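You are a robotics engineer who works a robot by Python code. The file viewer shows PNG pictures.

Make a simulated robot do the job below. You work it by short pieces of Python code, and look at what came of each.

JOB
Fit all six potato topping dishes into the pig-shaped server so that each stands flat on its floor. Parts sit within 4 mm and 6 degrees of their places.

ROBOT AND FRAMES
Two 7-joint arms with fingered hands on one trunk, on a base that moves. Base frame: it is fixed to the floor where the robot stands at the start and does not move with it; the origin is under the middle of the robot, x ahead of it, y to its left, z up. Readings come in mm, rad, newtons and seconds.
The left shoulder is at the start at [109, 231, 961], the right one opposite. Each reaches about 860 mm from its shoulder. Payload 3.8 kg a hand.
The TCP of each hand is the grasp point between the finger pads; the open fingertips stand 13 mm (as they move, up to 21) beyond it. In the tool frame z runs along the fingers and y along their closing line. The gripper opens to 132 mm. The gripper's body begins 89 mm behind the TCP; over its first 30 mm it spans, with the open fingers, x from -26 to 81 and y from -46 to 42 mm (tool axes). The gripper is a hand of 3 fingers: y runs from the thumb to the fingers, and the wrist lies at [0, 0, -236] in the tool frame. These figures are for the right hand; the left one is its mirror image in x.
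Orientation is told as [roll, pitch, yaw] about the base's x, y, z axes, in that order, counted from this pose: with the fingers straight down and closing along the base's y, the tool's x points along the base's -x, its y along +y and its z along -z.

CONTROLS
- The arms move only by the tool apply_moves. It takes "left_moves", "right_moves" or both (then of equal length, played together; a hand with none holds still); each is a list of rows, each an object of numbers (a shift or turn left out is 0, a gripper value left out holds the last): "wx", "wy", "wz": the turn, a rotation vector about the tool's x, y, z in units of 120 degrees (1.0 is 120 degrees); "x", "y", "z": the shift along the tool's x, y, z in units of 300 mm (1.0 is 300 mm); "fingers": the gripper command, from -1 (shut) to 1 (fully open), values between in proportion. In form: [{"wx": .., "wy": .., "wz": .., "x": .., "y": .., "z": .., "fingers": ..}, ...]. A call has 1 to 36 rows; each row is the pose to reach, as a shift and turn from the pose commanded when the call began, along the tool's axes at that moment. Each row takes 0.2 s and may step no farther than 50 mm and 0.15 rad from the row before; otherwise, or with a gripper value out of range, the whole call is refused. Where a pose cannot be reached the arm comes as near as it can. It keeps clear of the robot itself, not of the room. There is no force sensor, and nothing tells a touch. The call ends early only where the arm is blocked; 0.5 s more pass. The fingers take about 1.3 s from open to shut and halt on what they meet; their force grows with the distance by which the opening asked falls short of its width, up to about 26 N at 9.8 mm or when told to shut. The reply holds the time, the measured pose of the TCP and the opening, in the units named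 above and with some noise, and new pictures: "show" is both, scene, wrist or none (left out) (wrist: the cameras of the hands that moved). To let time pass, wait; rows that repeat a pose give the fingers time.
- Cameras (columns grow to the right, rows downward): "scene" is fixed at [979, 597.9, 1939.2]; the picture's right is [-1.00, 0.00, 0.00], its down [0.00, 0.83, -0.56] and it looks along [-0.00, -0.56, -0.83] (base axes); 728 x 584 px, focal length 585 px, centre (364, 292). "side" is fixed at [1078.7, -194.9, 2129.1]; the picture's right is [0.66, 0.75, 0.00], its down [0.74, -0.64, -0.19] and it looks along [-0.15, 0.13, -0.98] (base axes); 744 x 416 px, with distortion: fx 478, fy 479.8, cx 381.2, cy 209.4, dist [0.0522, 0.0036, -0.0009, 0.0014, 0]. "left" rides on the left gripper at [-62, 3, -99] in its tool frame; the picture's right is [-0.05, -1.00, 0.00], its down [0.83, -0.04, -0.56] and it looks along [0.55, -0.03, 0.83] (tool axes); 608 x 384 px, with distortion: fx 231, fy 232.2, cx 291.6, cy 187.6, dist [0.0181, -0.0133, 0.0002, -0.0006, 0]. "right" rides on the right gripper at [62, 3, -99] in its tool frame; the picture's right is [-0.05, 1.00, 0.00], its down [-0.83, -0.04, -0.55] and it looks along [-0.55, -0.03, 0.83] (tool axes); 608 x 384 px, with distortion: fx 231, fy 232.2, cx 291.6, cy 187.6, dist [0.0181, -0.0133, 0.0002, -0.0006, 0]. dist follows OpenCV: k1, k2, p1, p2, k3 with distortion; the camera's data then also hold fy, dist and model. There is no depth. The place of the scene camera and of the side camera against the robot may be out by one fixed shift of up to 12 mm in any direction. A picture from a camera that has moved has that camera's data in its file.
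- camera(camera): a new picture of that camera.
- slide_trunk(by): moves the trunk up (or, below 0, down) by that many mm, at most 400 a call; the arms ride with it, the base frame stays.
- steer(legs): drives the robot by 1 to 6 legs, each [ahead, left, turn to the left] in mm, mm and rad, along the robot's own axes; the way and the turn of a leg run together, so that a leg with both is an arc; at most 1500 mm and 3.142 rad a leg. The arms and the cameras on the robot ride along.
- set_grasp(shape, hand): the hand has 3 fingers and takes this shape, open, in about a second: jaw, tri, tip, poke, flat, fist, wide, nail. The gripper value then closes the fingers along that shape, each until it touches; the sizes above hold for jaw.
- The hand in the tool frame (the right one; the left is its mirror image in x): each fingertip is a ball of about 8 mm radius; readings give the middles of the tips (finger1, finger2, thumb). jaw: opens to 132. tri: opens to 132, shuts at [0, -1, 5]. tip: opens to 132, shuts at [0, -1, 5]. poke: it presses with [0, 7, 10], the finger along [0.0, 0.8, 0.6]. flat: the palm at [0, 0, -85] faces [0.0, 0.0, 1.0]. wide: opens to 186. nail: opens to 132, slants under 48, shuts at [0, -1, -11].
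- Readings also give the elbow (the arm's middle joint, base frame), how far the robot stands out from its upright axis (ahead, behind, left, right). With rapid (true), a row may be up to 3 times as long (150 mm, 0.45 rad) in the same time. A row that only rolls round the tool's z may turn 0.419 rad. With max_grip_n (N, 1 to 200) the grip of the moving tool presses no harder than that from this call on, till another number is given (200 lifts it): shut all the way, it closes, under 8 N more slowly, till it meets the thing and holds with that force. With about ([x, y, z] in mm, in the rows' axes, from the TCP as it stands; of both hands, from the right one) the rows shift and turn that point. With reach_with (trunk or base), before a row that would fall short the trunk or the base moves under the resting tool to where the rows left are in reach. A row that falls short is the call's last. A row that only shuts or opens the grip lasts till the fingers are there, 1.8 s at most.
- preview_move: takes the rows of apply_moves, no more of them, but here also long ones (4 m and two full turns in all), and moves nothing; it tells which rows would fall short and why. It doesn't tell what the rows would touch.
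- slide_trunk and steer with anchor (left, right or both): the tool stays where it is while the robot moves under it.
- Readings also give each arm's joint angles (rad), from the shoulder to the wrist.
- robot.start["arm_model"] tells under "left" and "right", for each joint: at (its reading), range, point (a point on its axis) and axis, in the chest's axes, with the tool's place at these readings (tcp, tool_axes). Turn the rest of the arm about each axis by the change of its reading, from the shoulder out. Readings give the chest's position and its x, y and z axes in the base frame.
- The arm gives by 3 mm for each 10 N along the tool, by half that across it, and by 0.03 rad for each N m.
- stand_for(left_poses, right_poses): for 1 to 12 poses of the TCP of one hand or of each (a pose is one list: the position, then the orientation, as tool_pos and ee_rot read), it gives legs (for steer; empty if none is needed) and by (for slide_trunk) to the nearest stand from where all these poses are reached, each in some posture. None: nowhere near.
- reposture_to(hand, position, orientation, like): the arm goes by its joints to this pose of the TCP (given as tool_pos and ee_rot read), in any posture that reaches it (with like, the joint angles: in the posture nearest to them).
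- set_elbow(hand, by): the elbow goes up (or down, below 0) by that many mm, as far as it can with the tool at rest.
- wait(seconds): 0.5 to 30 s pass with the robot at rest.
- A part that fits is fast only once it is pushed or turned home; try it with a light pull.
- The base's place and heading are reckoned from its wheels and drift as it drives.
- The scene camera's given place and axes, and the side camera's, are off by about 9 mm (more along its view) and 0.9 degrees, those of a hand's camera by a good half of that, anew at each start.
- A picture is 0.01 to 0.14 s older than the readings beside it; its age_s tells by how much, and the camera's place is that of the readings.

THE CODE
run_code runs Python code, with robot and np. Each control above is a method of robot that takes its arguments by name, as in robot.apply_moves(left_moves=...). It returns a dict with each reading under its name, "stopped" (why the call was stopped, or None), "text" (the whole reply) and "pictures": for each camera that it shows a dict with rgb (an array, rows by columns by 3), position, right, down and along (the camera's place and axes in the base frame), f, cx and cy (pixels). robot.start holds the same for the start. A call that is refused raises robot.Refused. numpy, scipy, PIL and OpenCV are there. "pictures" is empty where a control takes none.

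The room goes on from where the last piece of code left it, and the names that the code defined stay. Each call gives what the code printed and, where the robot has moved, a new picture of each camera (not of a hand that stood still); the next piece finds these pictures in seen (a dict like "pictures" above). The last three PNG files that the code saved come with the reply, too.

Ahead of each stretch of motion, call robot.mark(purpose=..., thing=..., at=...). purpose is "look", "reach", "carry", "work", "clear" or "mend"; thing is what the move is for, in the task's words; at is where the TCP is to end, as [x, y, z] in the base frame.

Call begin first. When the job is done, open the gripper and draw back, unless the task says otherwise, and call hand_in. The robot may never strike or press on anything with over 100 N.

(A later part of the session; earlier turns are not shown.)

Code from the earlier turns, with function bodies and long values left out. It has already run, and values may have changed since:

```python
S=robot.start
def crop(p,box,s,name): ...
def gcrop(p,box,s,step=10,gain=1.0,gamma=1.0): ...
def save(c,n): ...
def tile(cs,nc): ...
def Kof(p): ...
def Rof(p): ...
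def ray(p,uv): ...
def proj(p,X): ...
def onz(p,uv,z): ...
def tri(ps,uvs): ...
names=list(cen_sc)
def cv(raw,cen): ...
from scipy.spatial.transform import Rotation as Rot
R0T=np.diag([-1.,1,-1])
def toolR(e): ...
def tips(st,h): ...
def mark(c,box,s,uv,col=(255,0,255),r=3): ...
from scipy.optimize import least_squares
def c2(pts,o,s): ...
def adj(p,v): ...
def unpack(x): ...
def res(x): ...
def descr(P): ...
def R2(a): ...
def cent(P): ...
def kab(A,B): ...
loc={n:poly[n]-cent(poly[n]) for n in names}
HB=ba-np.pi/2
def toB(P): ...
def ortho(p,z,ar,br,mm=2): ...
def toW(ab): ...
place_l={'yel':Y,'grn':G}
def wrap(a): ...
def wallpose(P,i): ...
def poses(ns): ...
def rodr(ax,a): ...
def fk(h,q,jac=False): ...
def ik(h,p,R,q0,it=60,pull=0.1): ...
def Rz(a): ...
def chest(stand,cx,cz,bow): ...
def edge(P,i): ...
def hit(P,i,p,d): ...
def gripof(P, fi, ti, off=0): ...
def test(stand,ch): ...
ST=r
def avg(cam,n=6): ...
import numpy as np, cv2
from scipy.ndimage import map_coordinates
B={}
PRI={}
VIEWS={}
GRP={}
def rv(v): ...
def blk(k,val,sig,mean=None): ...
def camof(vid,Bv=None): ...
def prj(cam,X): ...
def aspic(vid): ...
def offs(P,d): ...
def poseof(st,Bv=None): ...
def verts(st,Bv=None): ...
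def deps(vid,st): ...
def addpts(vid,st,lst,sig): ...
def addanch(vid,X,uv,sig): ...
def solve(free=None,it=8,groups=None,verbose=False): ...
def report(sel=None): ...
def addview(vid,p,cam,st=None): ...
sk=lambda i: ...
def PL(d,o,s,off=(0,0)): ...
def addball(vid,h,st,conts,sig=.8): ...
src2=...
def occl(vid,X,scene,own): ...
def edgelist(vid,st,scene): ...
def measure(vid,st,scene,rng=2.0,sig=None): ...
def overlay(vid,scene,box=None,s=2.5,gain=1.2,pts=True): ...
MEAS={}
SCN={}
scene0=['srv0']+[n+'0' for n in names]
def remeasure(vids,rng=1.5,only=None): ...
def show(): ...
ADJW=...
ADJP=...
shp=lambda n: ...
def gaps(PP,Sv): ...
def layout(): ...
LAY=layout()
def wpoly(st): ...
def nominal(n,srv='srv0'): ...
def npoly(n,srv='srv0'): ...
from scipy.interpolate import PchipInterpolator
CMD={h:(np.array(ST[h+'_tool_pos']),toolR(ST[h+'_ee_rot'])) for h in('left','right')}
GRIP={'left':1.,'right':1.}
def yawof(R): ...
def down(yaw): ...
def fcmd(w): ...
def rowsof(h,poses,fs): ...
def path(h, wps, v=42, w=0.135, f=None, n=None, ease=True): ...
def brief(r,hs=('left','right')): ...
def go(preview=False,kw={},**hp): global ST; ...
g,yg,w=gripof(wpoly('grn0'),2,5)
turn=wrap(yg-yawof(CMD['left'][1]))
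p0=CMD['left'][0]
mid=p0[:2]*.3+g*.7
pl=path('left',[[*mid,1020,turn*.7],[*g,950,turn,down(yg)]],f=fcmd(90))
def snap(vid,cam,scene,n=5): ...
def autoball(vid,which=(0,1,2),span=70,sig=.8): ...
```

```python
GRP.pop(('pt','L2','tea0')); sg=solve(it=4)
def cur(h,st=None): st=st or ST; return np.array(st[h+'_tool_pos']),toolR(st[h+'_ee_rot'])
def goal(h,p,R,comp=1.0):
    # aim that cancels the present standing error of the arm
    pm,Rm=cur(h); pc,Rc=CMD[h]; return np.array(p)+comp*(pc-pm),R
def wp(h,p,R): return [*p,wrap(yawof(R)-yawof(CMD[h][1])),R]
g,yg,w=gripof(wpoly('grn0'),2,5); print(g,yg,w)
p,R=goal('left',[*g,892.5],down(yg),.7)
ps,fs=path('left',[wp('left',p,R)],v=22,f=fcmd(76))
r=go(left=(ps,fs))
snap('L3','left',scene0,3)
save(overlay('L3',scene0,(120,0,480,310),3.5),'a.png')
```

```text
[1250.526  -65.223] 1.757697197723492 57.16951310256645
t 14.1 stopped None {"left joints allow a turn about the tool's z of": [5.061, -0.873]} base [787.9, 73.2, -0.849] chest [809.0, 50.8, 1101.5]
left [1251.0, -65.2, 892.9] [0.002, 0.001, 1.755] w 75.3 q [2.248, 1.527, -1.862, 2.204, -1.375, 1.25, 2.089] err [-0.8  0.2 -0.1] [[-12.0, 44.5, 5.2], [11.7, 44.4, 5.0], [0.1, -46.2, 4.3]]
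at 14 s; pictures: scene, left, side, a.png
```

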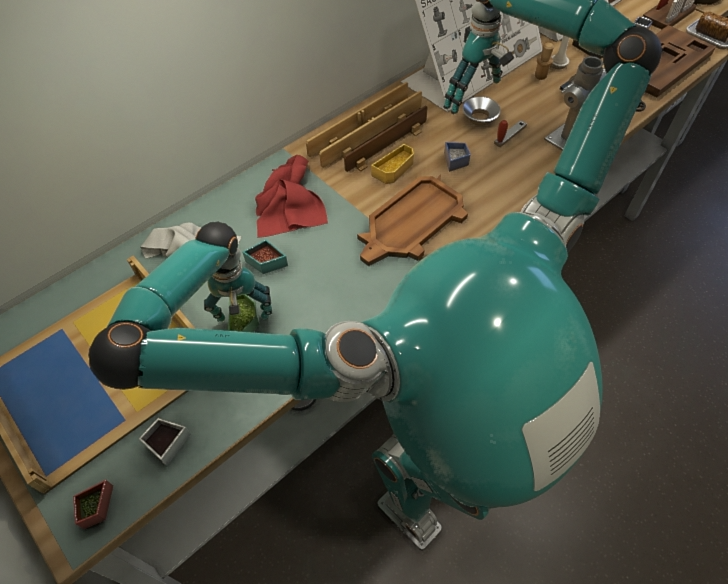

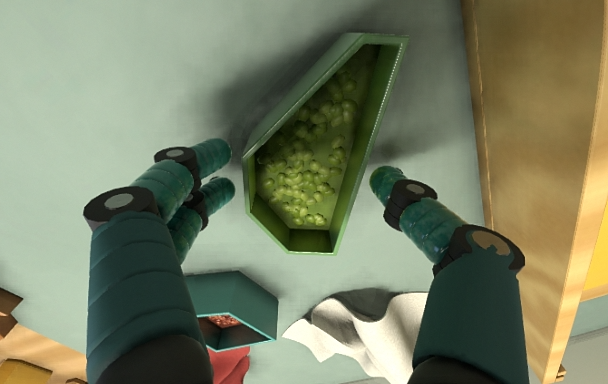

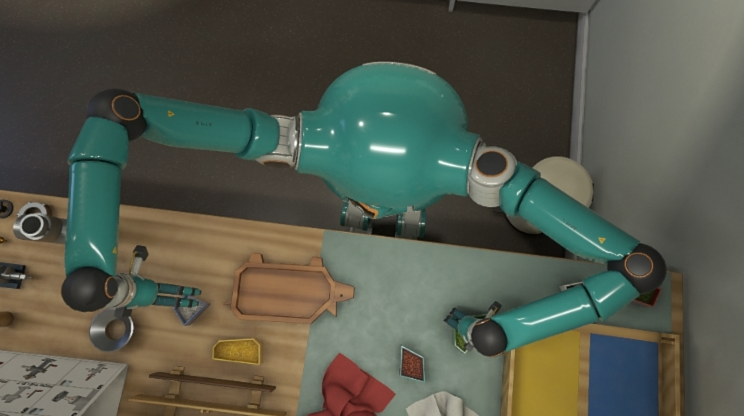

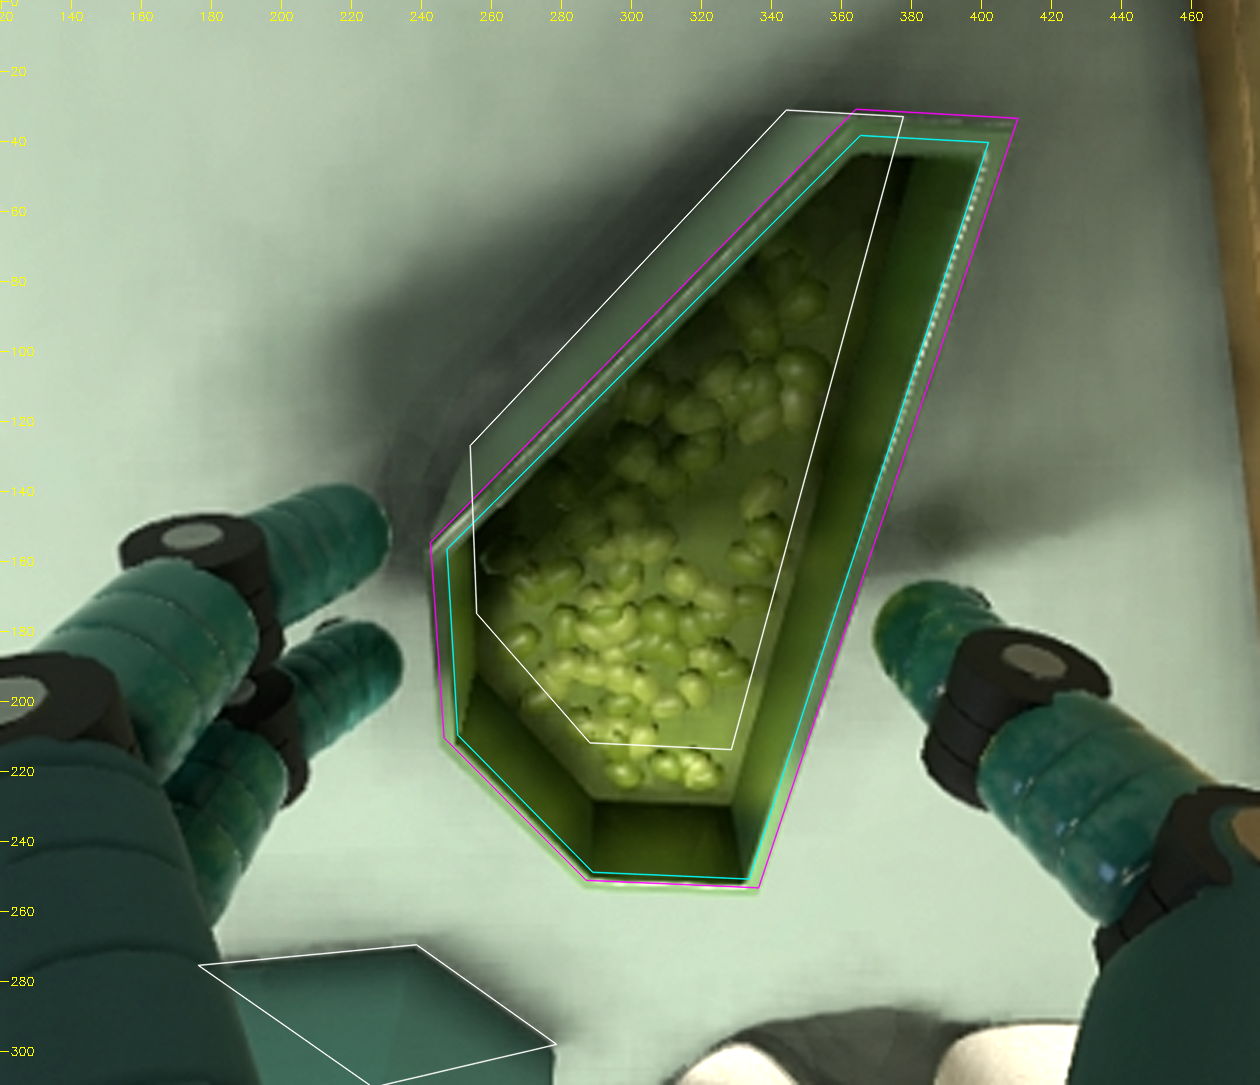

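```python
def hold(h,f,n=1): return ([CMD[h]]*n,[f]*n)
r=go(left=hold('left',-1.),kw=dict(max_grip_n=18))
src2=src2.replace("if w>3.5 and rng<=1.5:","if False:"); exec(src2)
PRI['glob'][0][2]=2.9; PRI['glob'][1][2]=.02; B['glob'][2]=2.9
for k in PRI:
    if k.startswith('vp:'): PRI[k]=(PRI[k][0],np.array([.5]*3+[.002]*3))
def addview(vid,p,cam,st=None):
    p=dict(p); p['cam']=cam; p['R0']=Rof(p); p['st']=st; VIEWS[vid]=p
    if cam in('left','right'): blk('vp:'+vid,np.zeros(6),[.5]*3+[.002]*3)
remeasure(['L3'],3.5); solve(it=4,free=lambda k:k=='vp:L3')
for rng in(2,1.5):
    remeasure(['L1','L2','L3','R1'],rng); sg=solve(it=4)
remeasure(['sc0','sd0'],1.5); sg=solve(it=4)
show(); print(B['vp:L1'],B['vp:L2'],B['vp:L3']); LAY=layout()
def newstate(st,frm,free=True):
    blk('pose:'+st,B['pose:'+frm].copy(),[20,20,20,.2,.2,.3] if free else [20,20,.3,.003,.003,.3])
def track(vid,st,rngs=(5,3,2,1.5),extra=()):
    for rng in rngs:
        measure(vid,st,SCN[vid],rng); s=solve(it=6,free=lambda k:k=='pose:'+st or k in extra,groups=lambda k:k[2]==st)
    r=GRP[('ed',vid,st)][1](B); print('track',st,len(r),'med %.2f'%np.median(abs(r)),B['pose:'+st],'sd',s['pose:'+st])
newstate('grnA','grn0'); sceneA=[s if s!='grn0' else 'grnA' for s in scene0]
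snap('L4','left',sceneA,4); B['vp:L4']=B['vp:L3'].copy(); track('L4','grnA'); print(B['pose:grn0'])
save(overlay('L4',sceneA,(120,0,480,310),3.5),'a.png')
```

```text
t 15.6 stopped None {"left joints allow a turn about the tool's z of": [5.061, -0.873]} base [787.9, 73.2, -0.849] chest [809.0, 50.8, 1101.5]
left [1251.1, -65.2, 892.5] [0.002, 0.001, 1.755] w 52.8 q [2.248, 1.527, -1.862, 2.203, -1.375, 1.248, 2.089] err [-0.7  0.2 -0.5] [[-12.0, 35.1, 4.4], [12.6, 34.8, 5.3], [-0.3, -34.9, 3.5]]
cam:left [-5.865  0.655 -4.936  0.001  0.001  0.003]
cam:right [ 0.547  0.835  9.838 -0.005  0.003  0.003]
cam:scene [-12.98    4.824  -1.686  -0.008  -0.02    0.014]
cam:side [-10.928   8.485  -7.675   0.001   0.005   0.008]
glob [862.618  37.354   2.889  16.982   4.108  12.284]
tipr [7.782 8.291]
yel
 len [116.722  27.991  20.823  84.456  22.6    46.71 ] 
 ang [ 80.658  98.134 137.846 133.88  133.961 135.521] 
 dir [-138.338  139.796   97.642   51.522    5.483  -38.996] area -5849
blu
 len [52.65  45.91  58.61  72.336] 
 ang [ 80.075 105.004 102.326  72.595] 
 dir [175.125 100.128  22.455 -84.951] area -3190
tea
 len [62.58  71.35  60.501 57.851] 
 ang [ 75.024  98.936  67.102 118.938] 
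 dir [-143.674  135.262   22.364  -38.698] area -3737
grn
 len [ 31.181  39.228  33.82   67.077  16.908 114.678] 
 ang [ 94.235 126.815 142.21  138.06  132.979  85.7  ] 
 dir [-169.617  137.199   99.408   57.469   10.448  -83.852] area -5209
wht
 len [48.589 58.223 70.329 63.622] 
 ang [ 93.676 107.202  79.224  79.897] 
 dir [-125.619  161.583   60.808  -39.295] area -3554
red
 len [58.013 59.896 37.508 50.02 ] 
 ang [ 99.27   61.369 113.729  85.632] 
 dir [-150.295   91.074   24.803  -69.565] area -2460
 len [ 23.965  84.727  22.855 195.446  41.176  34.434  69.471 171.865] 
 ang [136.038 133.941 138.589 131.566 126.642 143.964 137.153 132.108] 
 dir [ 136.011   89.951   48.54     0.106  -53.252  -89.288 -132.135  179.973] area -26081
[ 0.377 -0.421 -0.251 -0.001  0.001 -0.   ] [-0.217 -1.052  0.564 -0.    -0.001 -0.   ] [ 0.222  0.512 -0.243 -0.     0.002  0.001]
gaps [2.001 1.729] rms 0.2923651597983365
track grnA 22 med 0.28 [1256.181  -58.283   -1.936    0.016   -0.017    0.026] sd [0.184 0.358 0.437 0.011 0.009 0.003]
[1254.21   -58.909    0.033    0.      -0.       0.014]
at 16 s; pictures: scene, left, side, a.png
```

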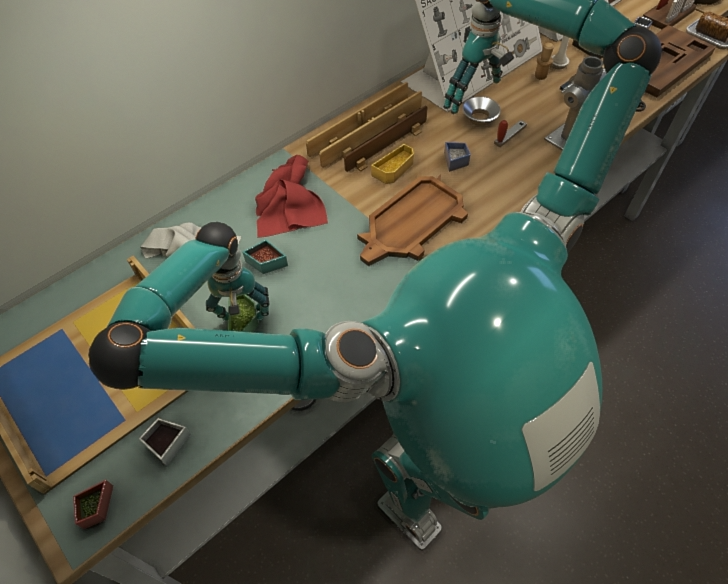

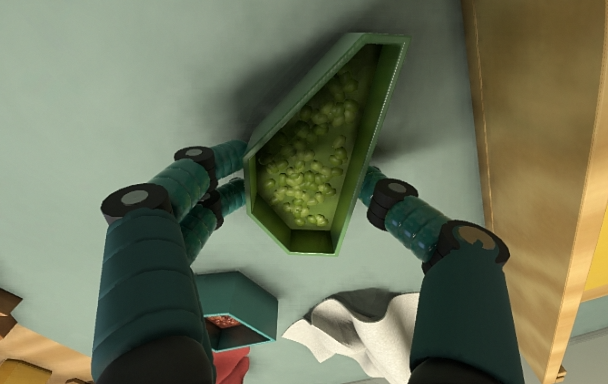

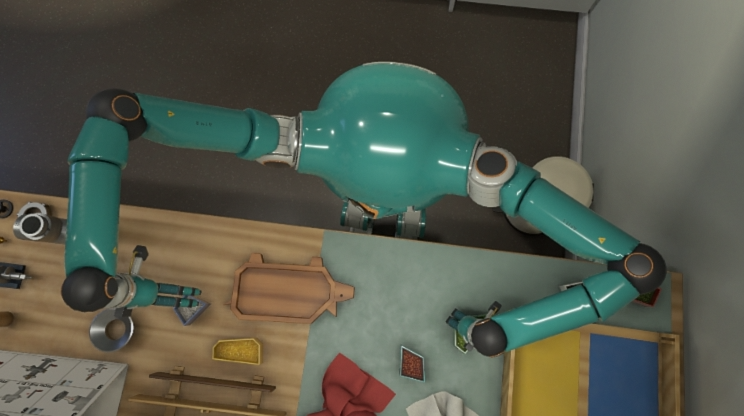

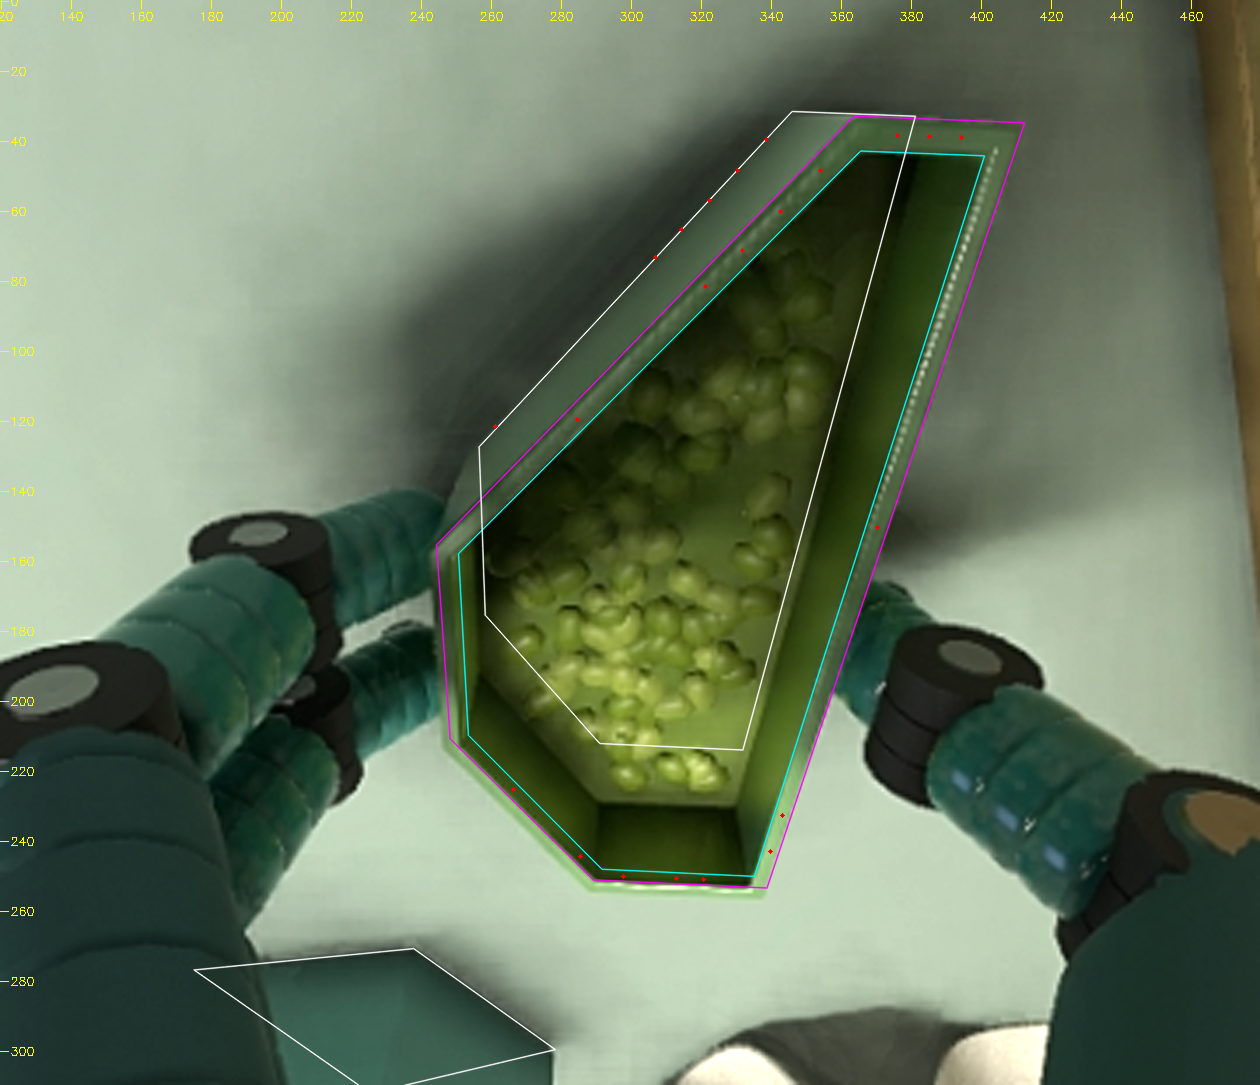

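```python
save(overlay('L3',scene0,(220,20,430,270),5),'a.png')
save(gcrop(VIEWS['L3'],(220,20,430,270),5,gain=1.5,gamma=.8),'b.png')
```

```text
at 16 s; pictures: a.png, b.png
```

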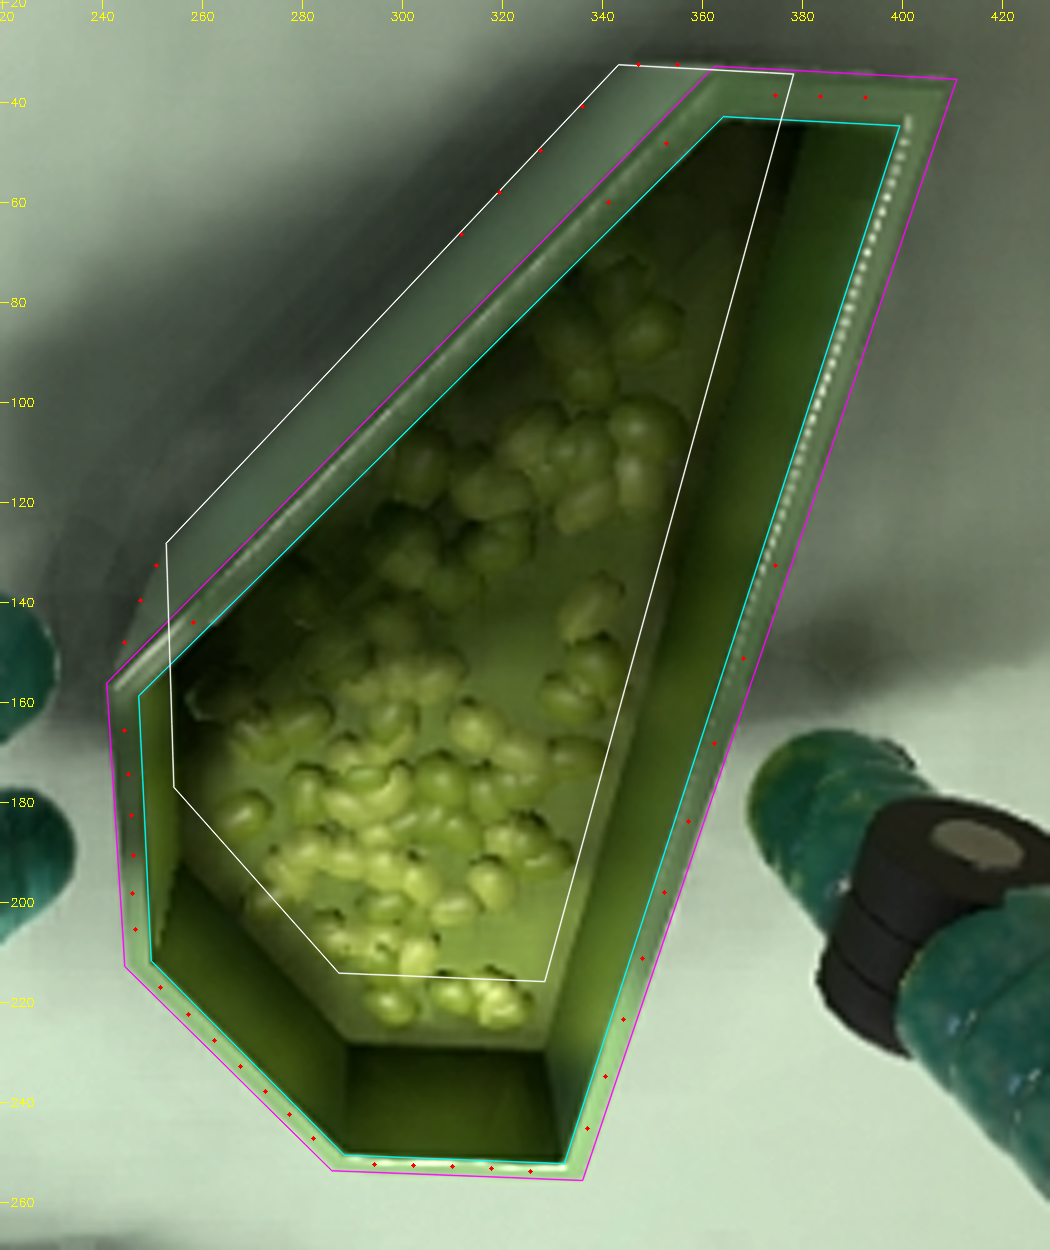

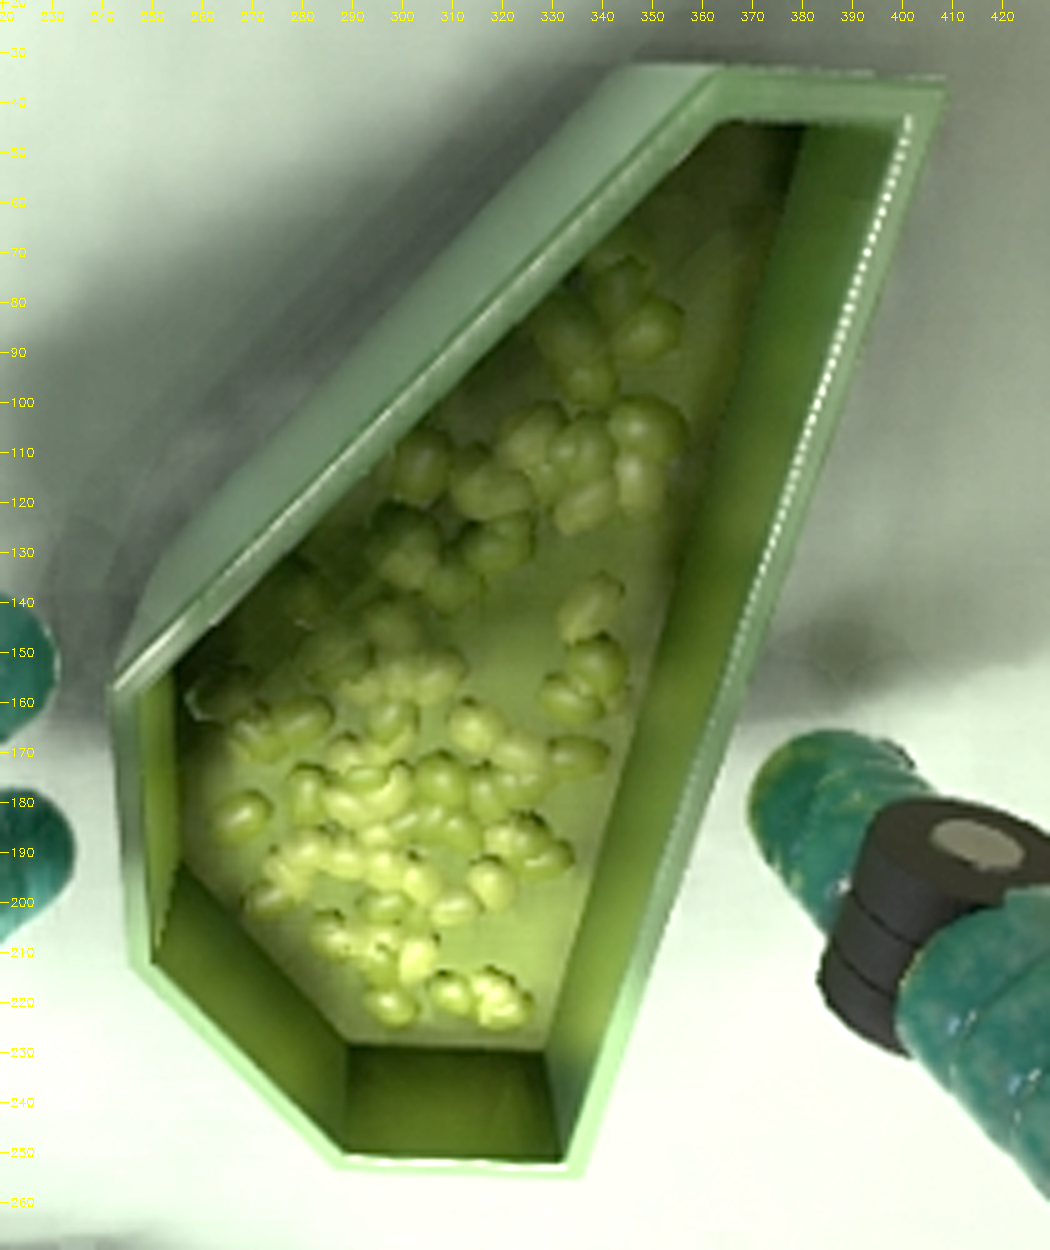

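```python
def reftrack(vid,st,rvid,rst,rngs=(6,3)):
    ref=[o for o in MEAS[('ed',rvid,rst)] if o[0]!='w']; Vr=verts(rst); cr=camof(rvid)
    def prof(img,cam,V,o,lo,hi):
        a,b=V[o[1][0]][o[1][1]],V[o[2][0]][o[2][1]]; X=a+(b-a)*o[3]; uv=prj(cam,[X,X+(b-a)*.01]); tg=uv[1]-uv[0]; tg/=np.linalg.norm(tg); nn=np.array([-tg[1],tg[0]])
        if nn@o[5]<0: nn=-nn
        s=np.arange(lo,hi+.01,.25); G=uv[0]+np.linspace(-3,3,7)[:,None,None]*tg+s[None,:,None]*nn
        pr=np.stack([map_coordinates(img[...,c],[G[...,1],G[...,0]],order=1,mode='nearest').mean(0) for c in range(3)],1)
        return pr[4:]-pr[:-4],uv[0],nn,X
    for rng in rngs:
        V=verts(st); cam=camof(vid); ob=[]
        for o in ref:
            w=np.ceil(o[6]); g0,*_=prof(VIEWS[rvid]['f32'],cr,Vr,o,-4,w+4); g1,m,nn,X=prof(VIEWS[vid]['f32'],cam,V,o,-4-rng,w+4+rng)
            if occl(vid,X[None],SCN[vid],st)[0]: continue
            c=np.array([np.sum(g0*g1[k:k+len(g0)])/np.linalg.norm(g0)/(np.linalg.norm(g1[k:k+len(g0)])+1e-6) for k in range(len(g1)-len(g0)+1)]); k=c.argmax()
            if c[k]>.7 and 0<k<len(c)-1: ob.append((o,m+nn*(k*.25-rng+.125*(c[k+1]-c[k-1])/(2*c[k]-c[k+1]-c[k-1])),nn))
        def f(Bv,ob=ob):
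            V=verts(st,Bv); X=np.array([V[o[1][0]][o[1][1]]*(1-o[3])+V[o[2][0]][o[2][1]]*o[3] for o,_,_ in ob])
            return np.sum((prj(camof(vid,Bv),X)-np.array([a[1] for a in ob]))*np.array([a[2] for a in ob]),1)/.4
        GRP[('ed',vid,st)]=(deps(vid,st),f); s=solve(it=10,free=lambda k:k=='pose:'+st,groups=lambda k:k[2]==st)
    print('ref',st,len(ob),'of',len(ref),'med %.2f'%np.median(abs(f(B))),B['pose:'+st],'sd',s['pose:'+st])
newstate('grnA','grn0'); reftrack('L4','grnA','L3','grn0'); track('L4','grnA',(1.2,1.2)); print(B['pose:grn0'])
def toolof(vid):
    # tool pose belonging to a hand view, with that view's fitted pose correction
    p=VIEWS[vid]; t,R=cur(p['cam'],p['st']); w=B['vp:'+vid]; Q=rv(w[3:]); return p['position']+w[:3]+Q@(t-p['position']),Q@R
def inhand(vid,st):
    t,R=toolof(vid); to,Ro=poseof(st); return R.T@(to-t),R.T@Ro
def setpose(st,t,R,free=True):
    e=Rot.from_matrix(R); z=R[:,2]; ax=np.cross([0,0,1],z); s=np.linalg.norm(ax); tv=ax/(s+1e-12)*np.arcsin(min(s,1)); M=rv(tv).T@R
    z0=B['glob'][0]+(B['glob'][4] if st.endswith('in') else 0)
    blk('pose:'+st,[t[0],t[1],t[2]-z0,tv[0],tv[1],np.arctan2(M[1,0],M[0,0])],[20,20,20,.2,.2,.3] if free else [20,20,.2,.002,.002,.3])
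def toolfor(IH,v,dz):
    Ro=Rz(v[2]); R=Ro@IH[1].T; return np.array([v[0],v[1],B['glob'][0]+B['glob'][4]+dz])-R@IH[0],R
IH=inhand('L4','grnA'); print(IH)
pt,Rt=toolfor(IH,nominal('grn'),30); print(pt,Rot.from_matrix(Rt@R0T).as_euler('xyz'))
p0=CMD['left'][0]; Rt=down(yawof(Rt)); turn=wrap(yawof(Rt)-yawof(CMD['left'][1])); print(turn)
pl=path('left',[[p0[0],p0[1],935,0],[*(p0[:2]*.8+pt[:2]*.2),965,turn*.2],[*(p0[:2]*.15+pt[:2]*.85),960,turn*.85],[*pt,turn,Rt]],v=36,w=.125); go(True,left=pl)
```

```text
ref grnA 28 of 42 med 0.17 [1254.937  -58.91     0.177   -0.002   -0.001    0.016] sd [0.141 0.163 0.224 0.007 0.007 0.003]
track grnA 31 med 0.32 [1255.186  -58.795    0.265    0.002   -0.012    0.016] sd [0.122 0.163 0.206 0.006 0.006 0.002]
[1254.21   -58.909    0.033    0.      -0.       0.014]
(array([-5.073, -5.151, 29.328]), array([[ 0.168, -0.986,  0.   ],
       [-0.986, -0.168,  0.016],
       [-0.016, -0.003, -1.   ]]))
[ 933.011 -288.931  926.134] [ 0.016  0.    -0.772]
-2.530099711278341
23 every row is in reach
left fingertips at the last pose, as now bent (base frame): [[965.0, -272.0, 920.0], [948.0, -255.0, 920.0], [908.0, -314.0, 921.0]]
at 16 s; pictures: scene, side
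```

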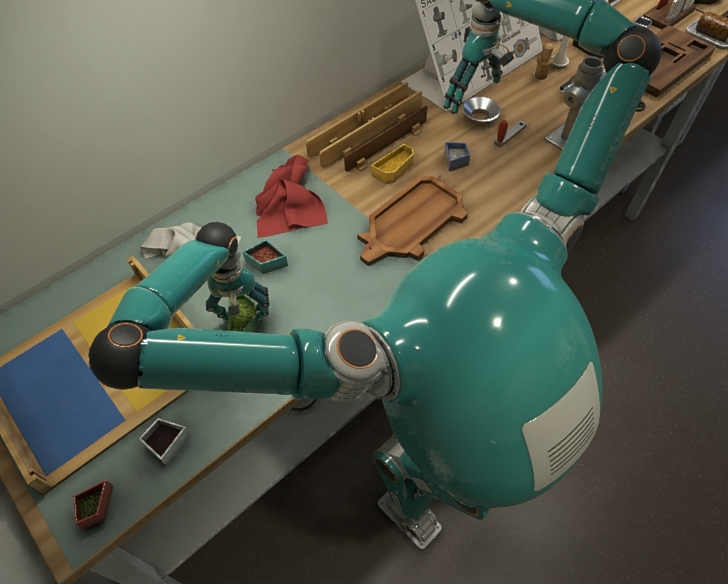

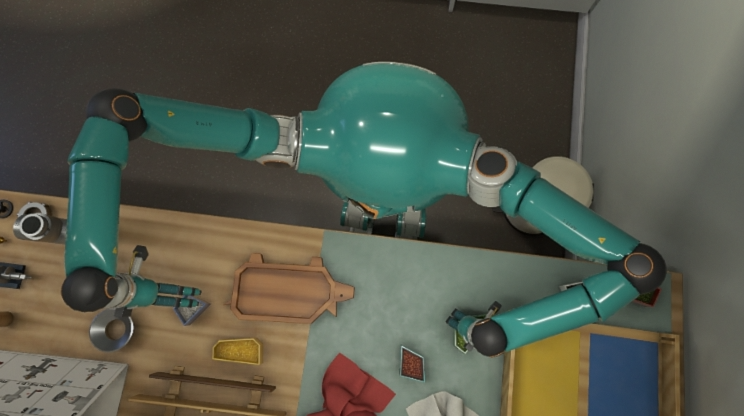

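```python
reftrack('L4','grnA','L3','grn0',(3,2)); IH=inhand('L4','grnA')
pe,_=toolfor(IH,nominal('grn'),0); robot.mark(purpose="carry",thing="green topping dish",at=[float(x) for x in pe])
pt,Rt=toolfor(IH,nominal('grn'),25); Rt=down(yawof(Rt))
pl=path('left',[[p0[0],p0[1],930,0],[*(p0[:2]*.8+pt[:2]*.2),965,turn*.2],[*(p0[:2]*.15+pt[:2]*.85),958,turn*.85],[*pt,turn,Rt]],v=36,w=.125); r=go(left=pl)
sceneB=[s if s!='grn0' else 'grnB' for s in scene0]
snap('L5','left',sceneB,5)
def carried(vid,st,IH): t,R=toolof(vid); setpose(st,t+R@IH[0],R@IH[1])
carried('L5','grnB',IH); print(B['pose:grnB']); reftrack('L5','grnB','L3','grn0')
save(overlay('L5',sceneB),'a.png')
```

```text
ref grnA 28 of 42 med 0.17 [1254.939  -58.905    0.183   -0.002   -0.002    0.016] sd [0.141 0.163 0.224 0.007 0.007 0.003]
t 20.6 stopped None {"left joints allow a turn about the tool's z of": [3.142, -3.316]} base [787.9, 73.2, -0.849] chest [809.2, 50.5, 1100.5]
left [933.2, -288.6, 918.9] [0.004, -0.002, -0.77] w 52.3 q [2.279, 0.379, -1.471, 1.642, -1.297, 1.398, 0.227] err [ 0.1  0.3 -2.3] [[-12.0, 35.1, 4.4], [12.5, 34.5, 5.1], [-0.3, -34.9, 3.5]]
[ 933.519 -295.554   26.862   -0.001    0.      -2.509]
ref grnB 18 of 42 med 0.27 [ 933.385 -294.665   25.777    0.009    0.012   -2.508] sd [0.136 0.259 0.319 0.012 0.004 0.004]
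at 21 s; pictures: scene, left, side, a.png
```

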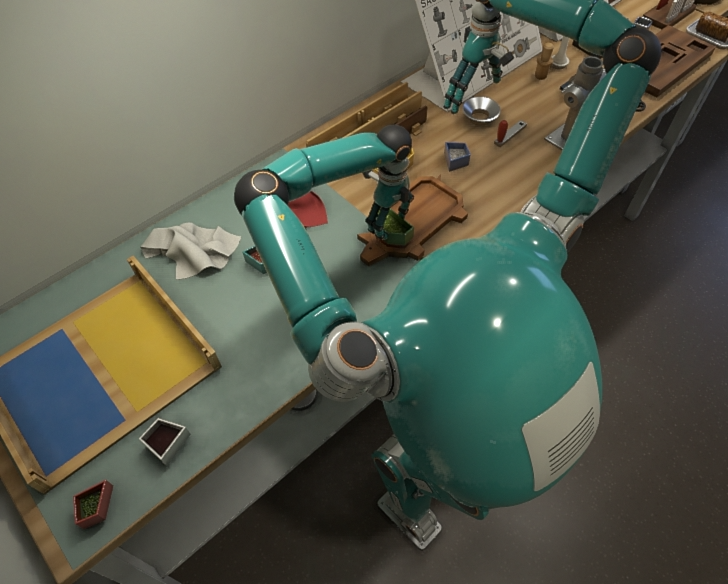

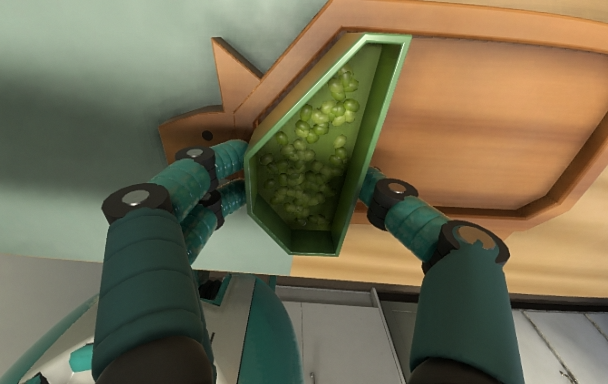

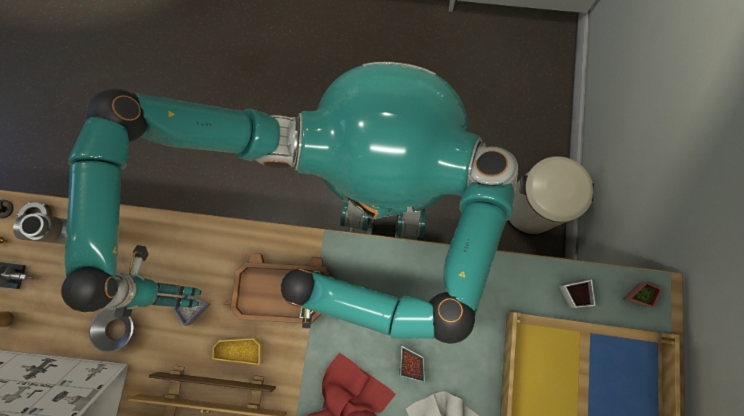

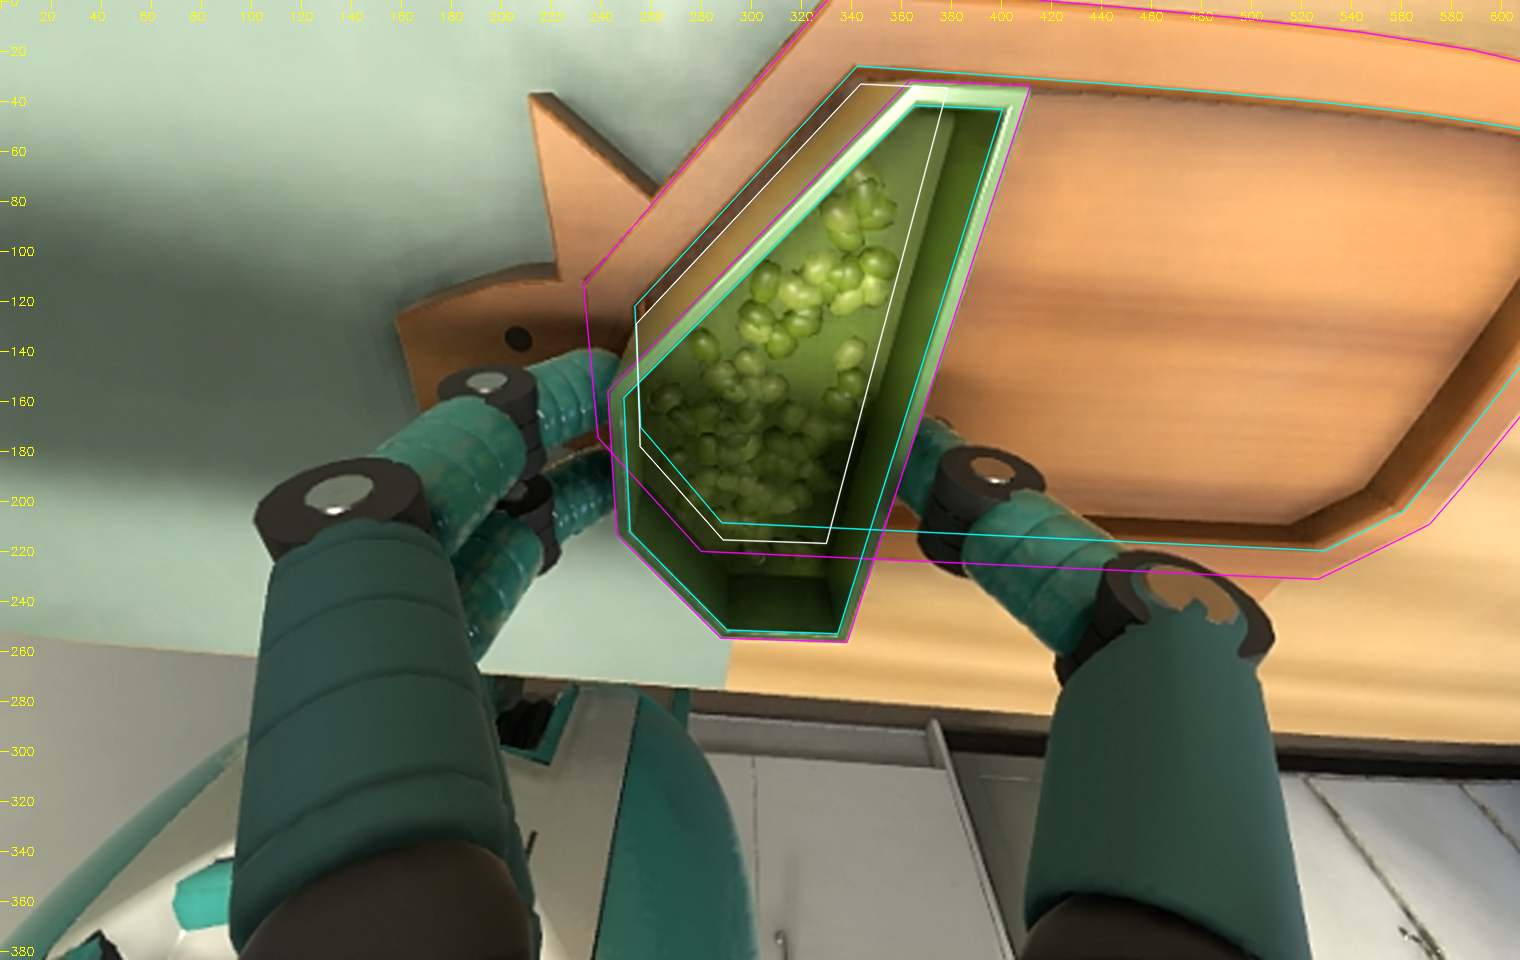

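```python
measure('L5','srv0',sceneB,3); solve(it=4,free=lambda k:k=='vp:L5',groups=lambda k:k[1]=='L5' and k[2]=='srv0')
for rng in(2,1.5):
    remeasure(['L5'],rng,only=['srv0']); sg=solve(it=4,groups=lambda k:k[2] not in('grnA','grnB'))
print(B['vp:L5'],B['pose:srv0'],B['glob'],B['cam:left']); report(lambda k:k[1]=='L5')
carried('L5','grnB',IH); PRI['pose:grnB']=(PRI['pose:grnB'][0],np.array([1,1,1,.01,.01,.01])); print(B['pose:grnB']); track('L5','grnB',(1.5,1.2))
LAY=layout(); print(nominal('grn'))
save(overlay('L5',sceneB,(150,0,450,280),4.5),'a.png')
save(tile([gcrop(VIEWS[v],(230,20,430,270),4,gain=1.4,gamma=.8) for v in('L4','L5')],2),'b.png')
```

```text
[-0.351 -0.238  0.119  0.     0.001  0.   ] [ 874.186 -358.672   -0.      -0.       0.       0.799] [862.692  37.349   2.889  16.961   4.175  12.451] [-5.705  0.717 -5.013  0.001  0.001  0.003]
('ed', 'L5', 'grnB') 18 med 2.93 rms 3.85
('ed', 'L5', 'srv0') 81 med 0.36 rms 0.62
[ 933.082 -295.762   26.946   -0.001    0.001   -2.509]
track grnB 39 med 0.25 [ 932.776 -295.442   26.179   -0.002    0.013   -2.509] sd [0.07  0.132 0.161 0.006 0.002 0.002]
gaps [2.032 1.689] rms 0.26029152057273713
[ 933.463 -295.742    3.771]
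at 21 s; pictures: a.png, b.png
```

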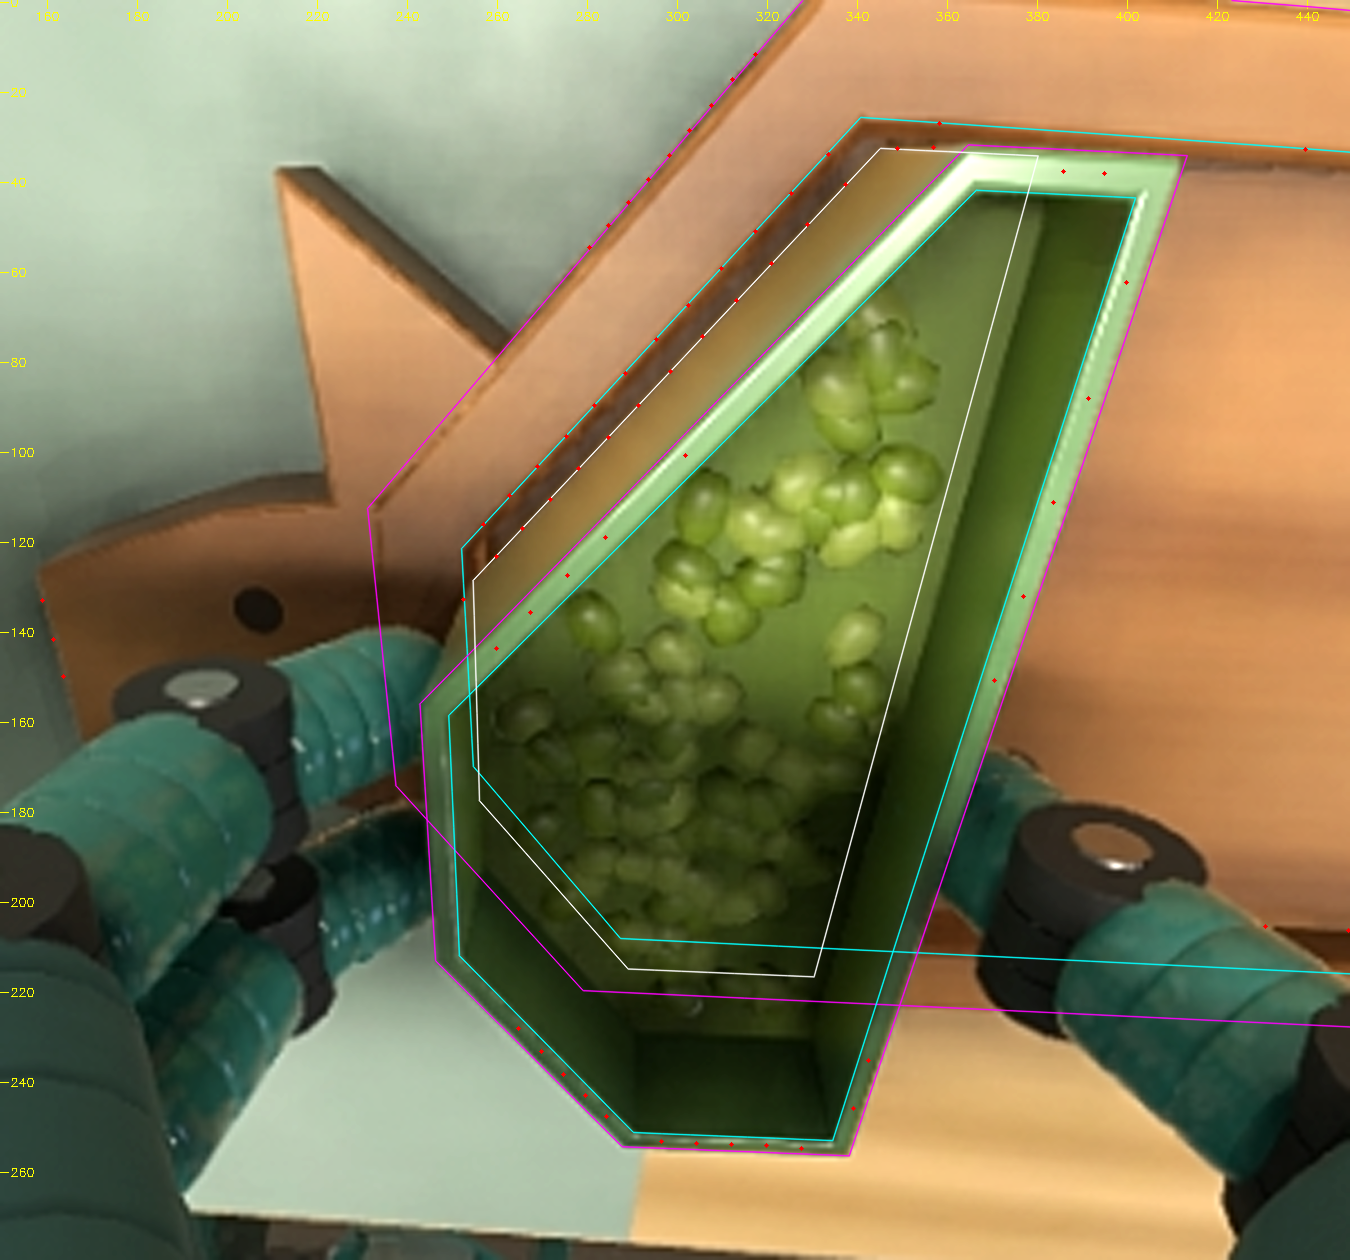

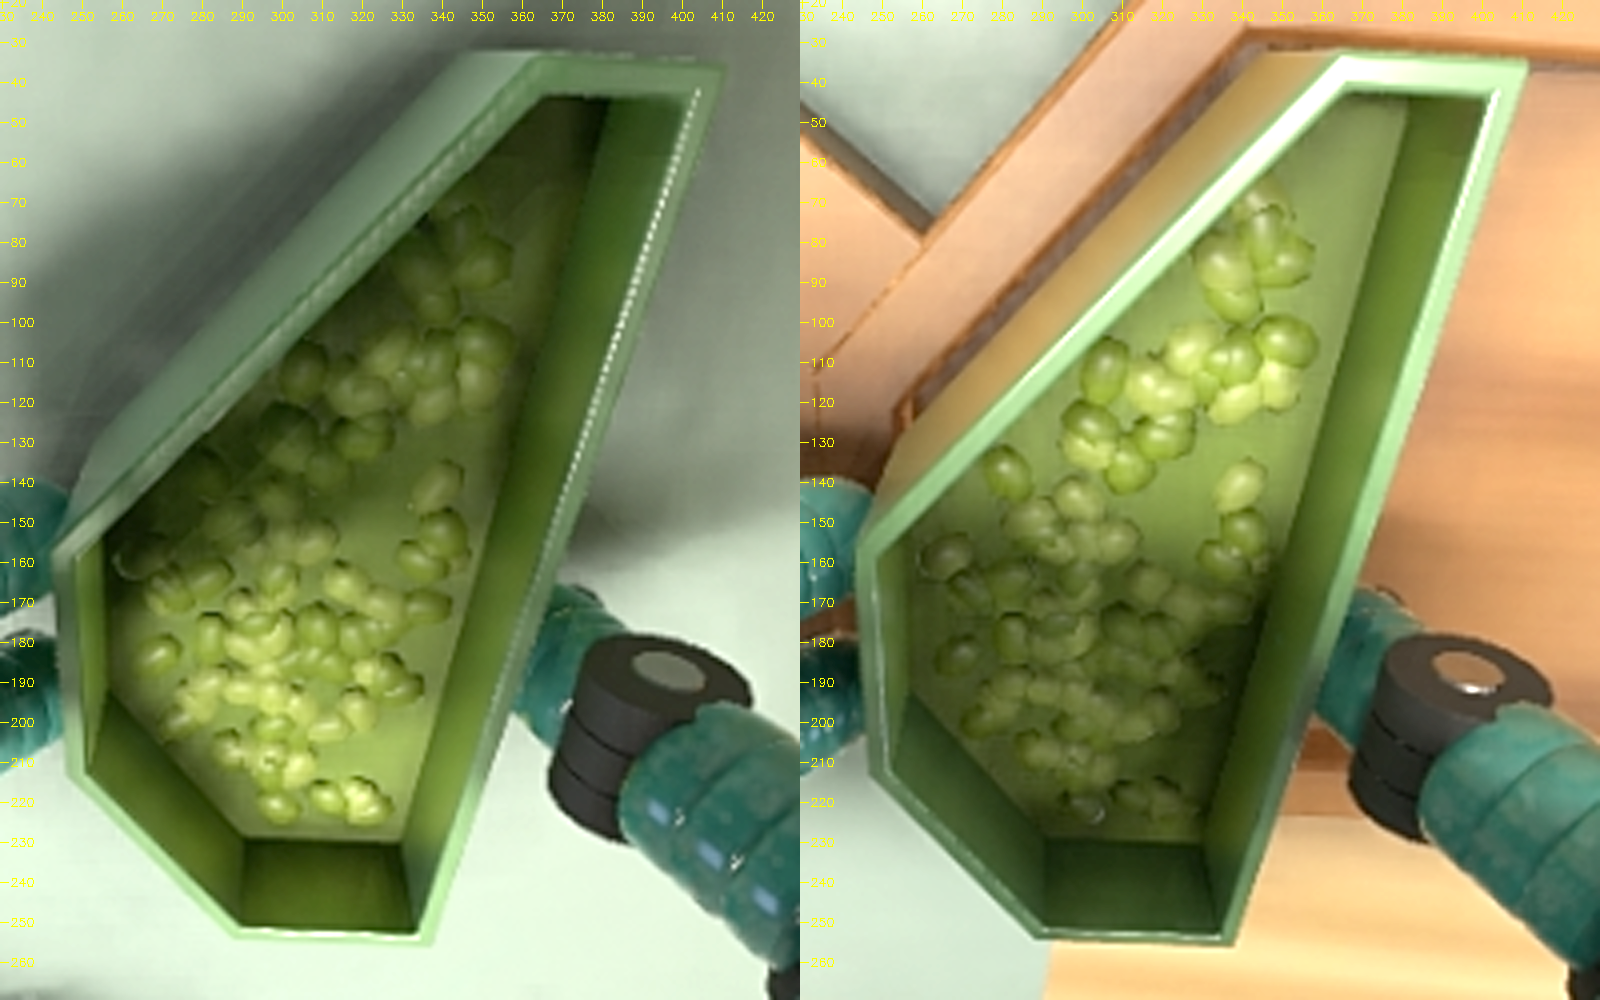

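```python
def target(n,du=0,dv=0,srv='srv0'):
    v=nominal(n,srv); v[:2]+=R2(B['pose:'+srv][5])@[du,dv]; return v
def aim(h,vid,st,v,dz,tilt=1.0):
    # commanded tool pose that brings the held dish, as seen in view vid, to pose v, dz over the floor
    to,Ro=poseof(st); Rd=Rz(v[2]); D=Rd@Ro.T; w=Rot.from_matrix(D).as_rotvec(); w[:2]*=tilt; D=rv(w)
    tm,Rm=toolof(vid); td=np.array([v[0],v[1],B['glob'][0]+B['glob'][4]+dz]); tn=td+D@(tm-to); pc,Rc=CMD[h]
    print('shift',tn-tm,'turn',w); return pc+(tn-tm),D@Rc
def lower(h,p,R,steps,f=None):
    pc,Rc=CMD[h]; w=Rot.from_matrix(R@Rc.T).as_rotvec(); ps=[]
    for a,b in steps: ps.append((np.r_[pc[:2]+(p[:2]-pc[:2])*a,pc[2]+(p[2]-pc[2])*b],rv(w*a)@Rc))
    return ps,[GRIP[h]]*len(ps)
ST5=ST
p,R=aim('left','L5','grnB',target('grn',.4),-.8,.5)
r=go(left=lower('left',p,R,[(.8,.15),(1,.35),(1,.6),(1,.8),(1,.93),(1,1)]))
sceneC=[s if s!='grn0' else 'grnC' for s in scene0]; IH=inhand('L5','grnB')
snap('L6','left',sceneC,4); carried('L6','grnC',IH)
def fitview(vid,sts,rngs=(2.5,1.5)):
    for rng in rngs:
        for s in sts: measure(vid,s,SCN[vid],rng)
        solve(it=4,free=lambda k:k=='vp:'+vid,groups=lambda k:k[1]==vid and k[2] in sts)
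    print(vid,'vp',B['vp:'+vid]); report(lambda k:k[1]==vid and k[2] in sts)
fitview('L6',['srv0']); carried('L6','grnC',IH); PRI['pose:grnC']=(PRI['pose:grnC'][0],np.array([1,1,1,.01,.01,.01])); print(B['pose:grnC']); track('L6','grnC',(2,1.2)); print(target('grn',.4))
save(overlay('L6',sceneC),'a.png')
```

```text
shift [  0.793  -0.036 -22.799] turn [ 0.001 -0.006 -0.003]
t 22.1 stopped None {"left joints allow a turn about the tool's z of": [3.142, -3.491]} base [787.9, 73.2, -0.849] chest [809.1, 50.9, 1100.6]
left [932.0, -288.9, 899.6] [0.002, -0.004, -0.77] w 52.3 q [2.251, 0.363, -1.496, 1.644, -1.33, 1.37, 0.236] err [-1.9  0.   1.2] [[-12.0, 35.1, 4.4], [12.5, 34.5, 5.1], [-0.3, -34.9, 3.5]]
L6 vp [-0.557 -0.684 -1.193 -0.    -0.002  0.002]
('ed', 'L6', 'srv0') 70 med 0.47 rms 0.78
[ 931.584 -296.413    5.471   -0.005    0.01    -2.508]
track grnC 38 med 0.34 [ 932.206 -296.13     7.945   -0.003    0.004   -2.51 ] sd [0.069 0.133 0.16  0.006 0.002 0.002]
[ 933.742 -295.455    3.771]
at 22 s; pictures: scene, left, side, a.png
```

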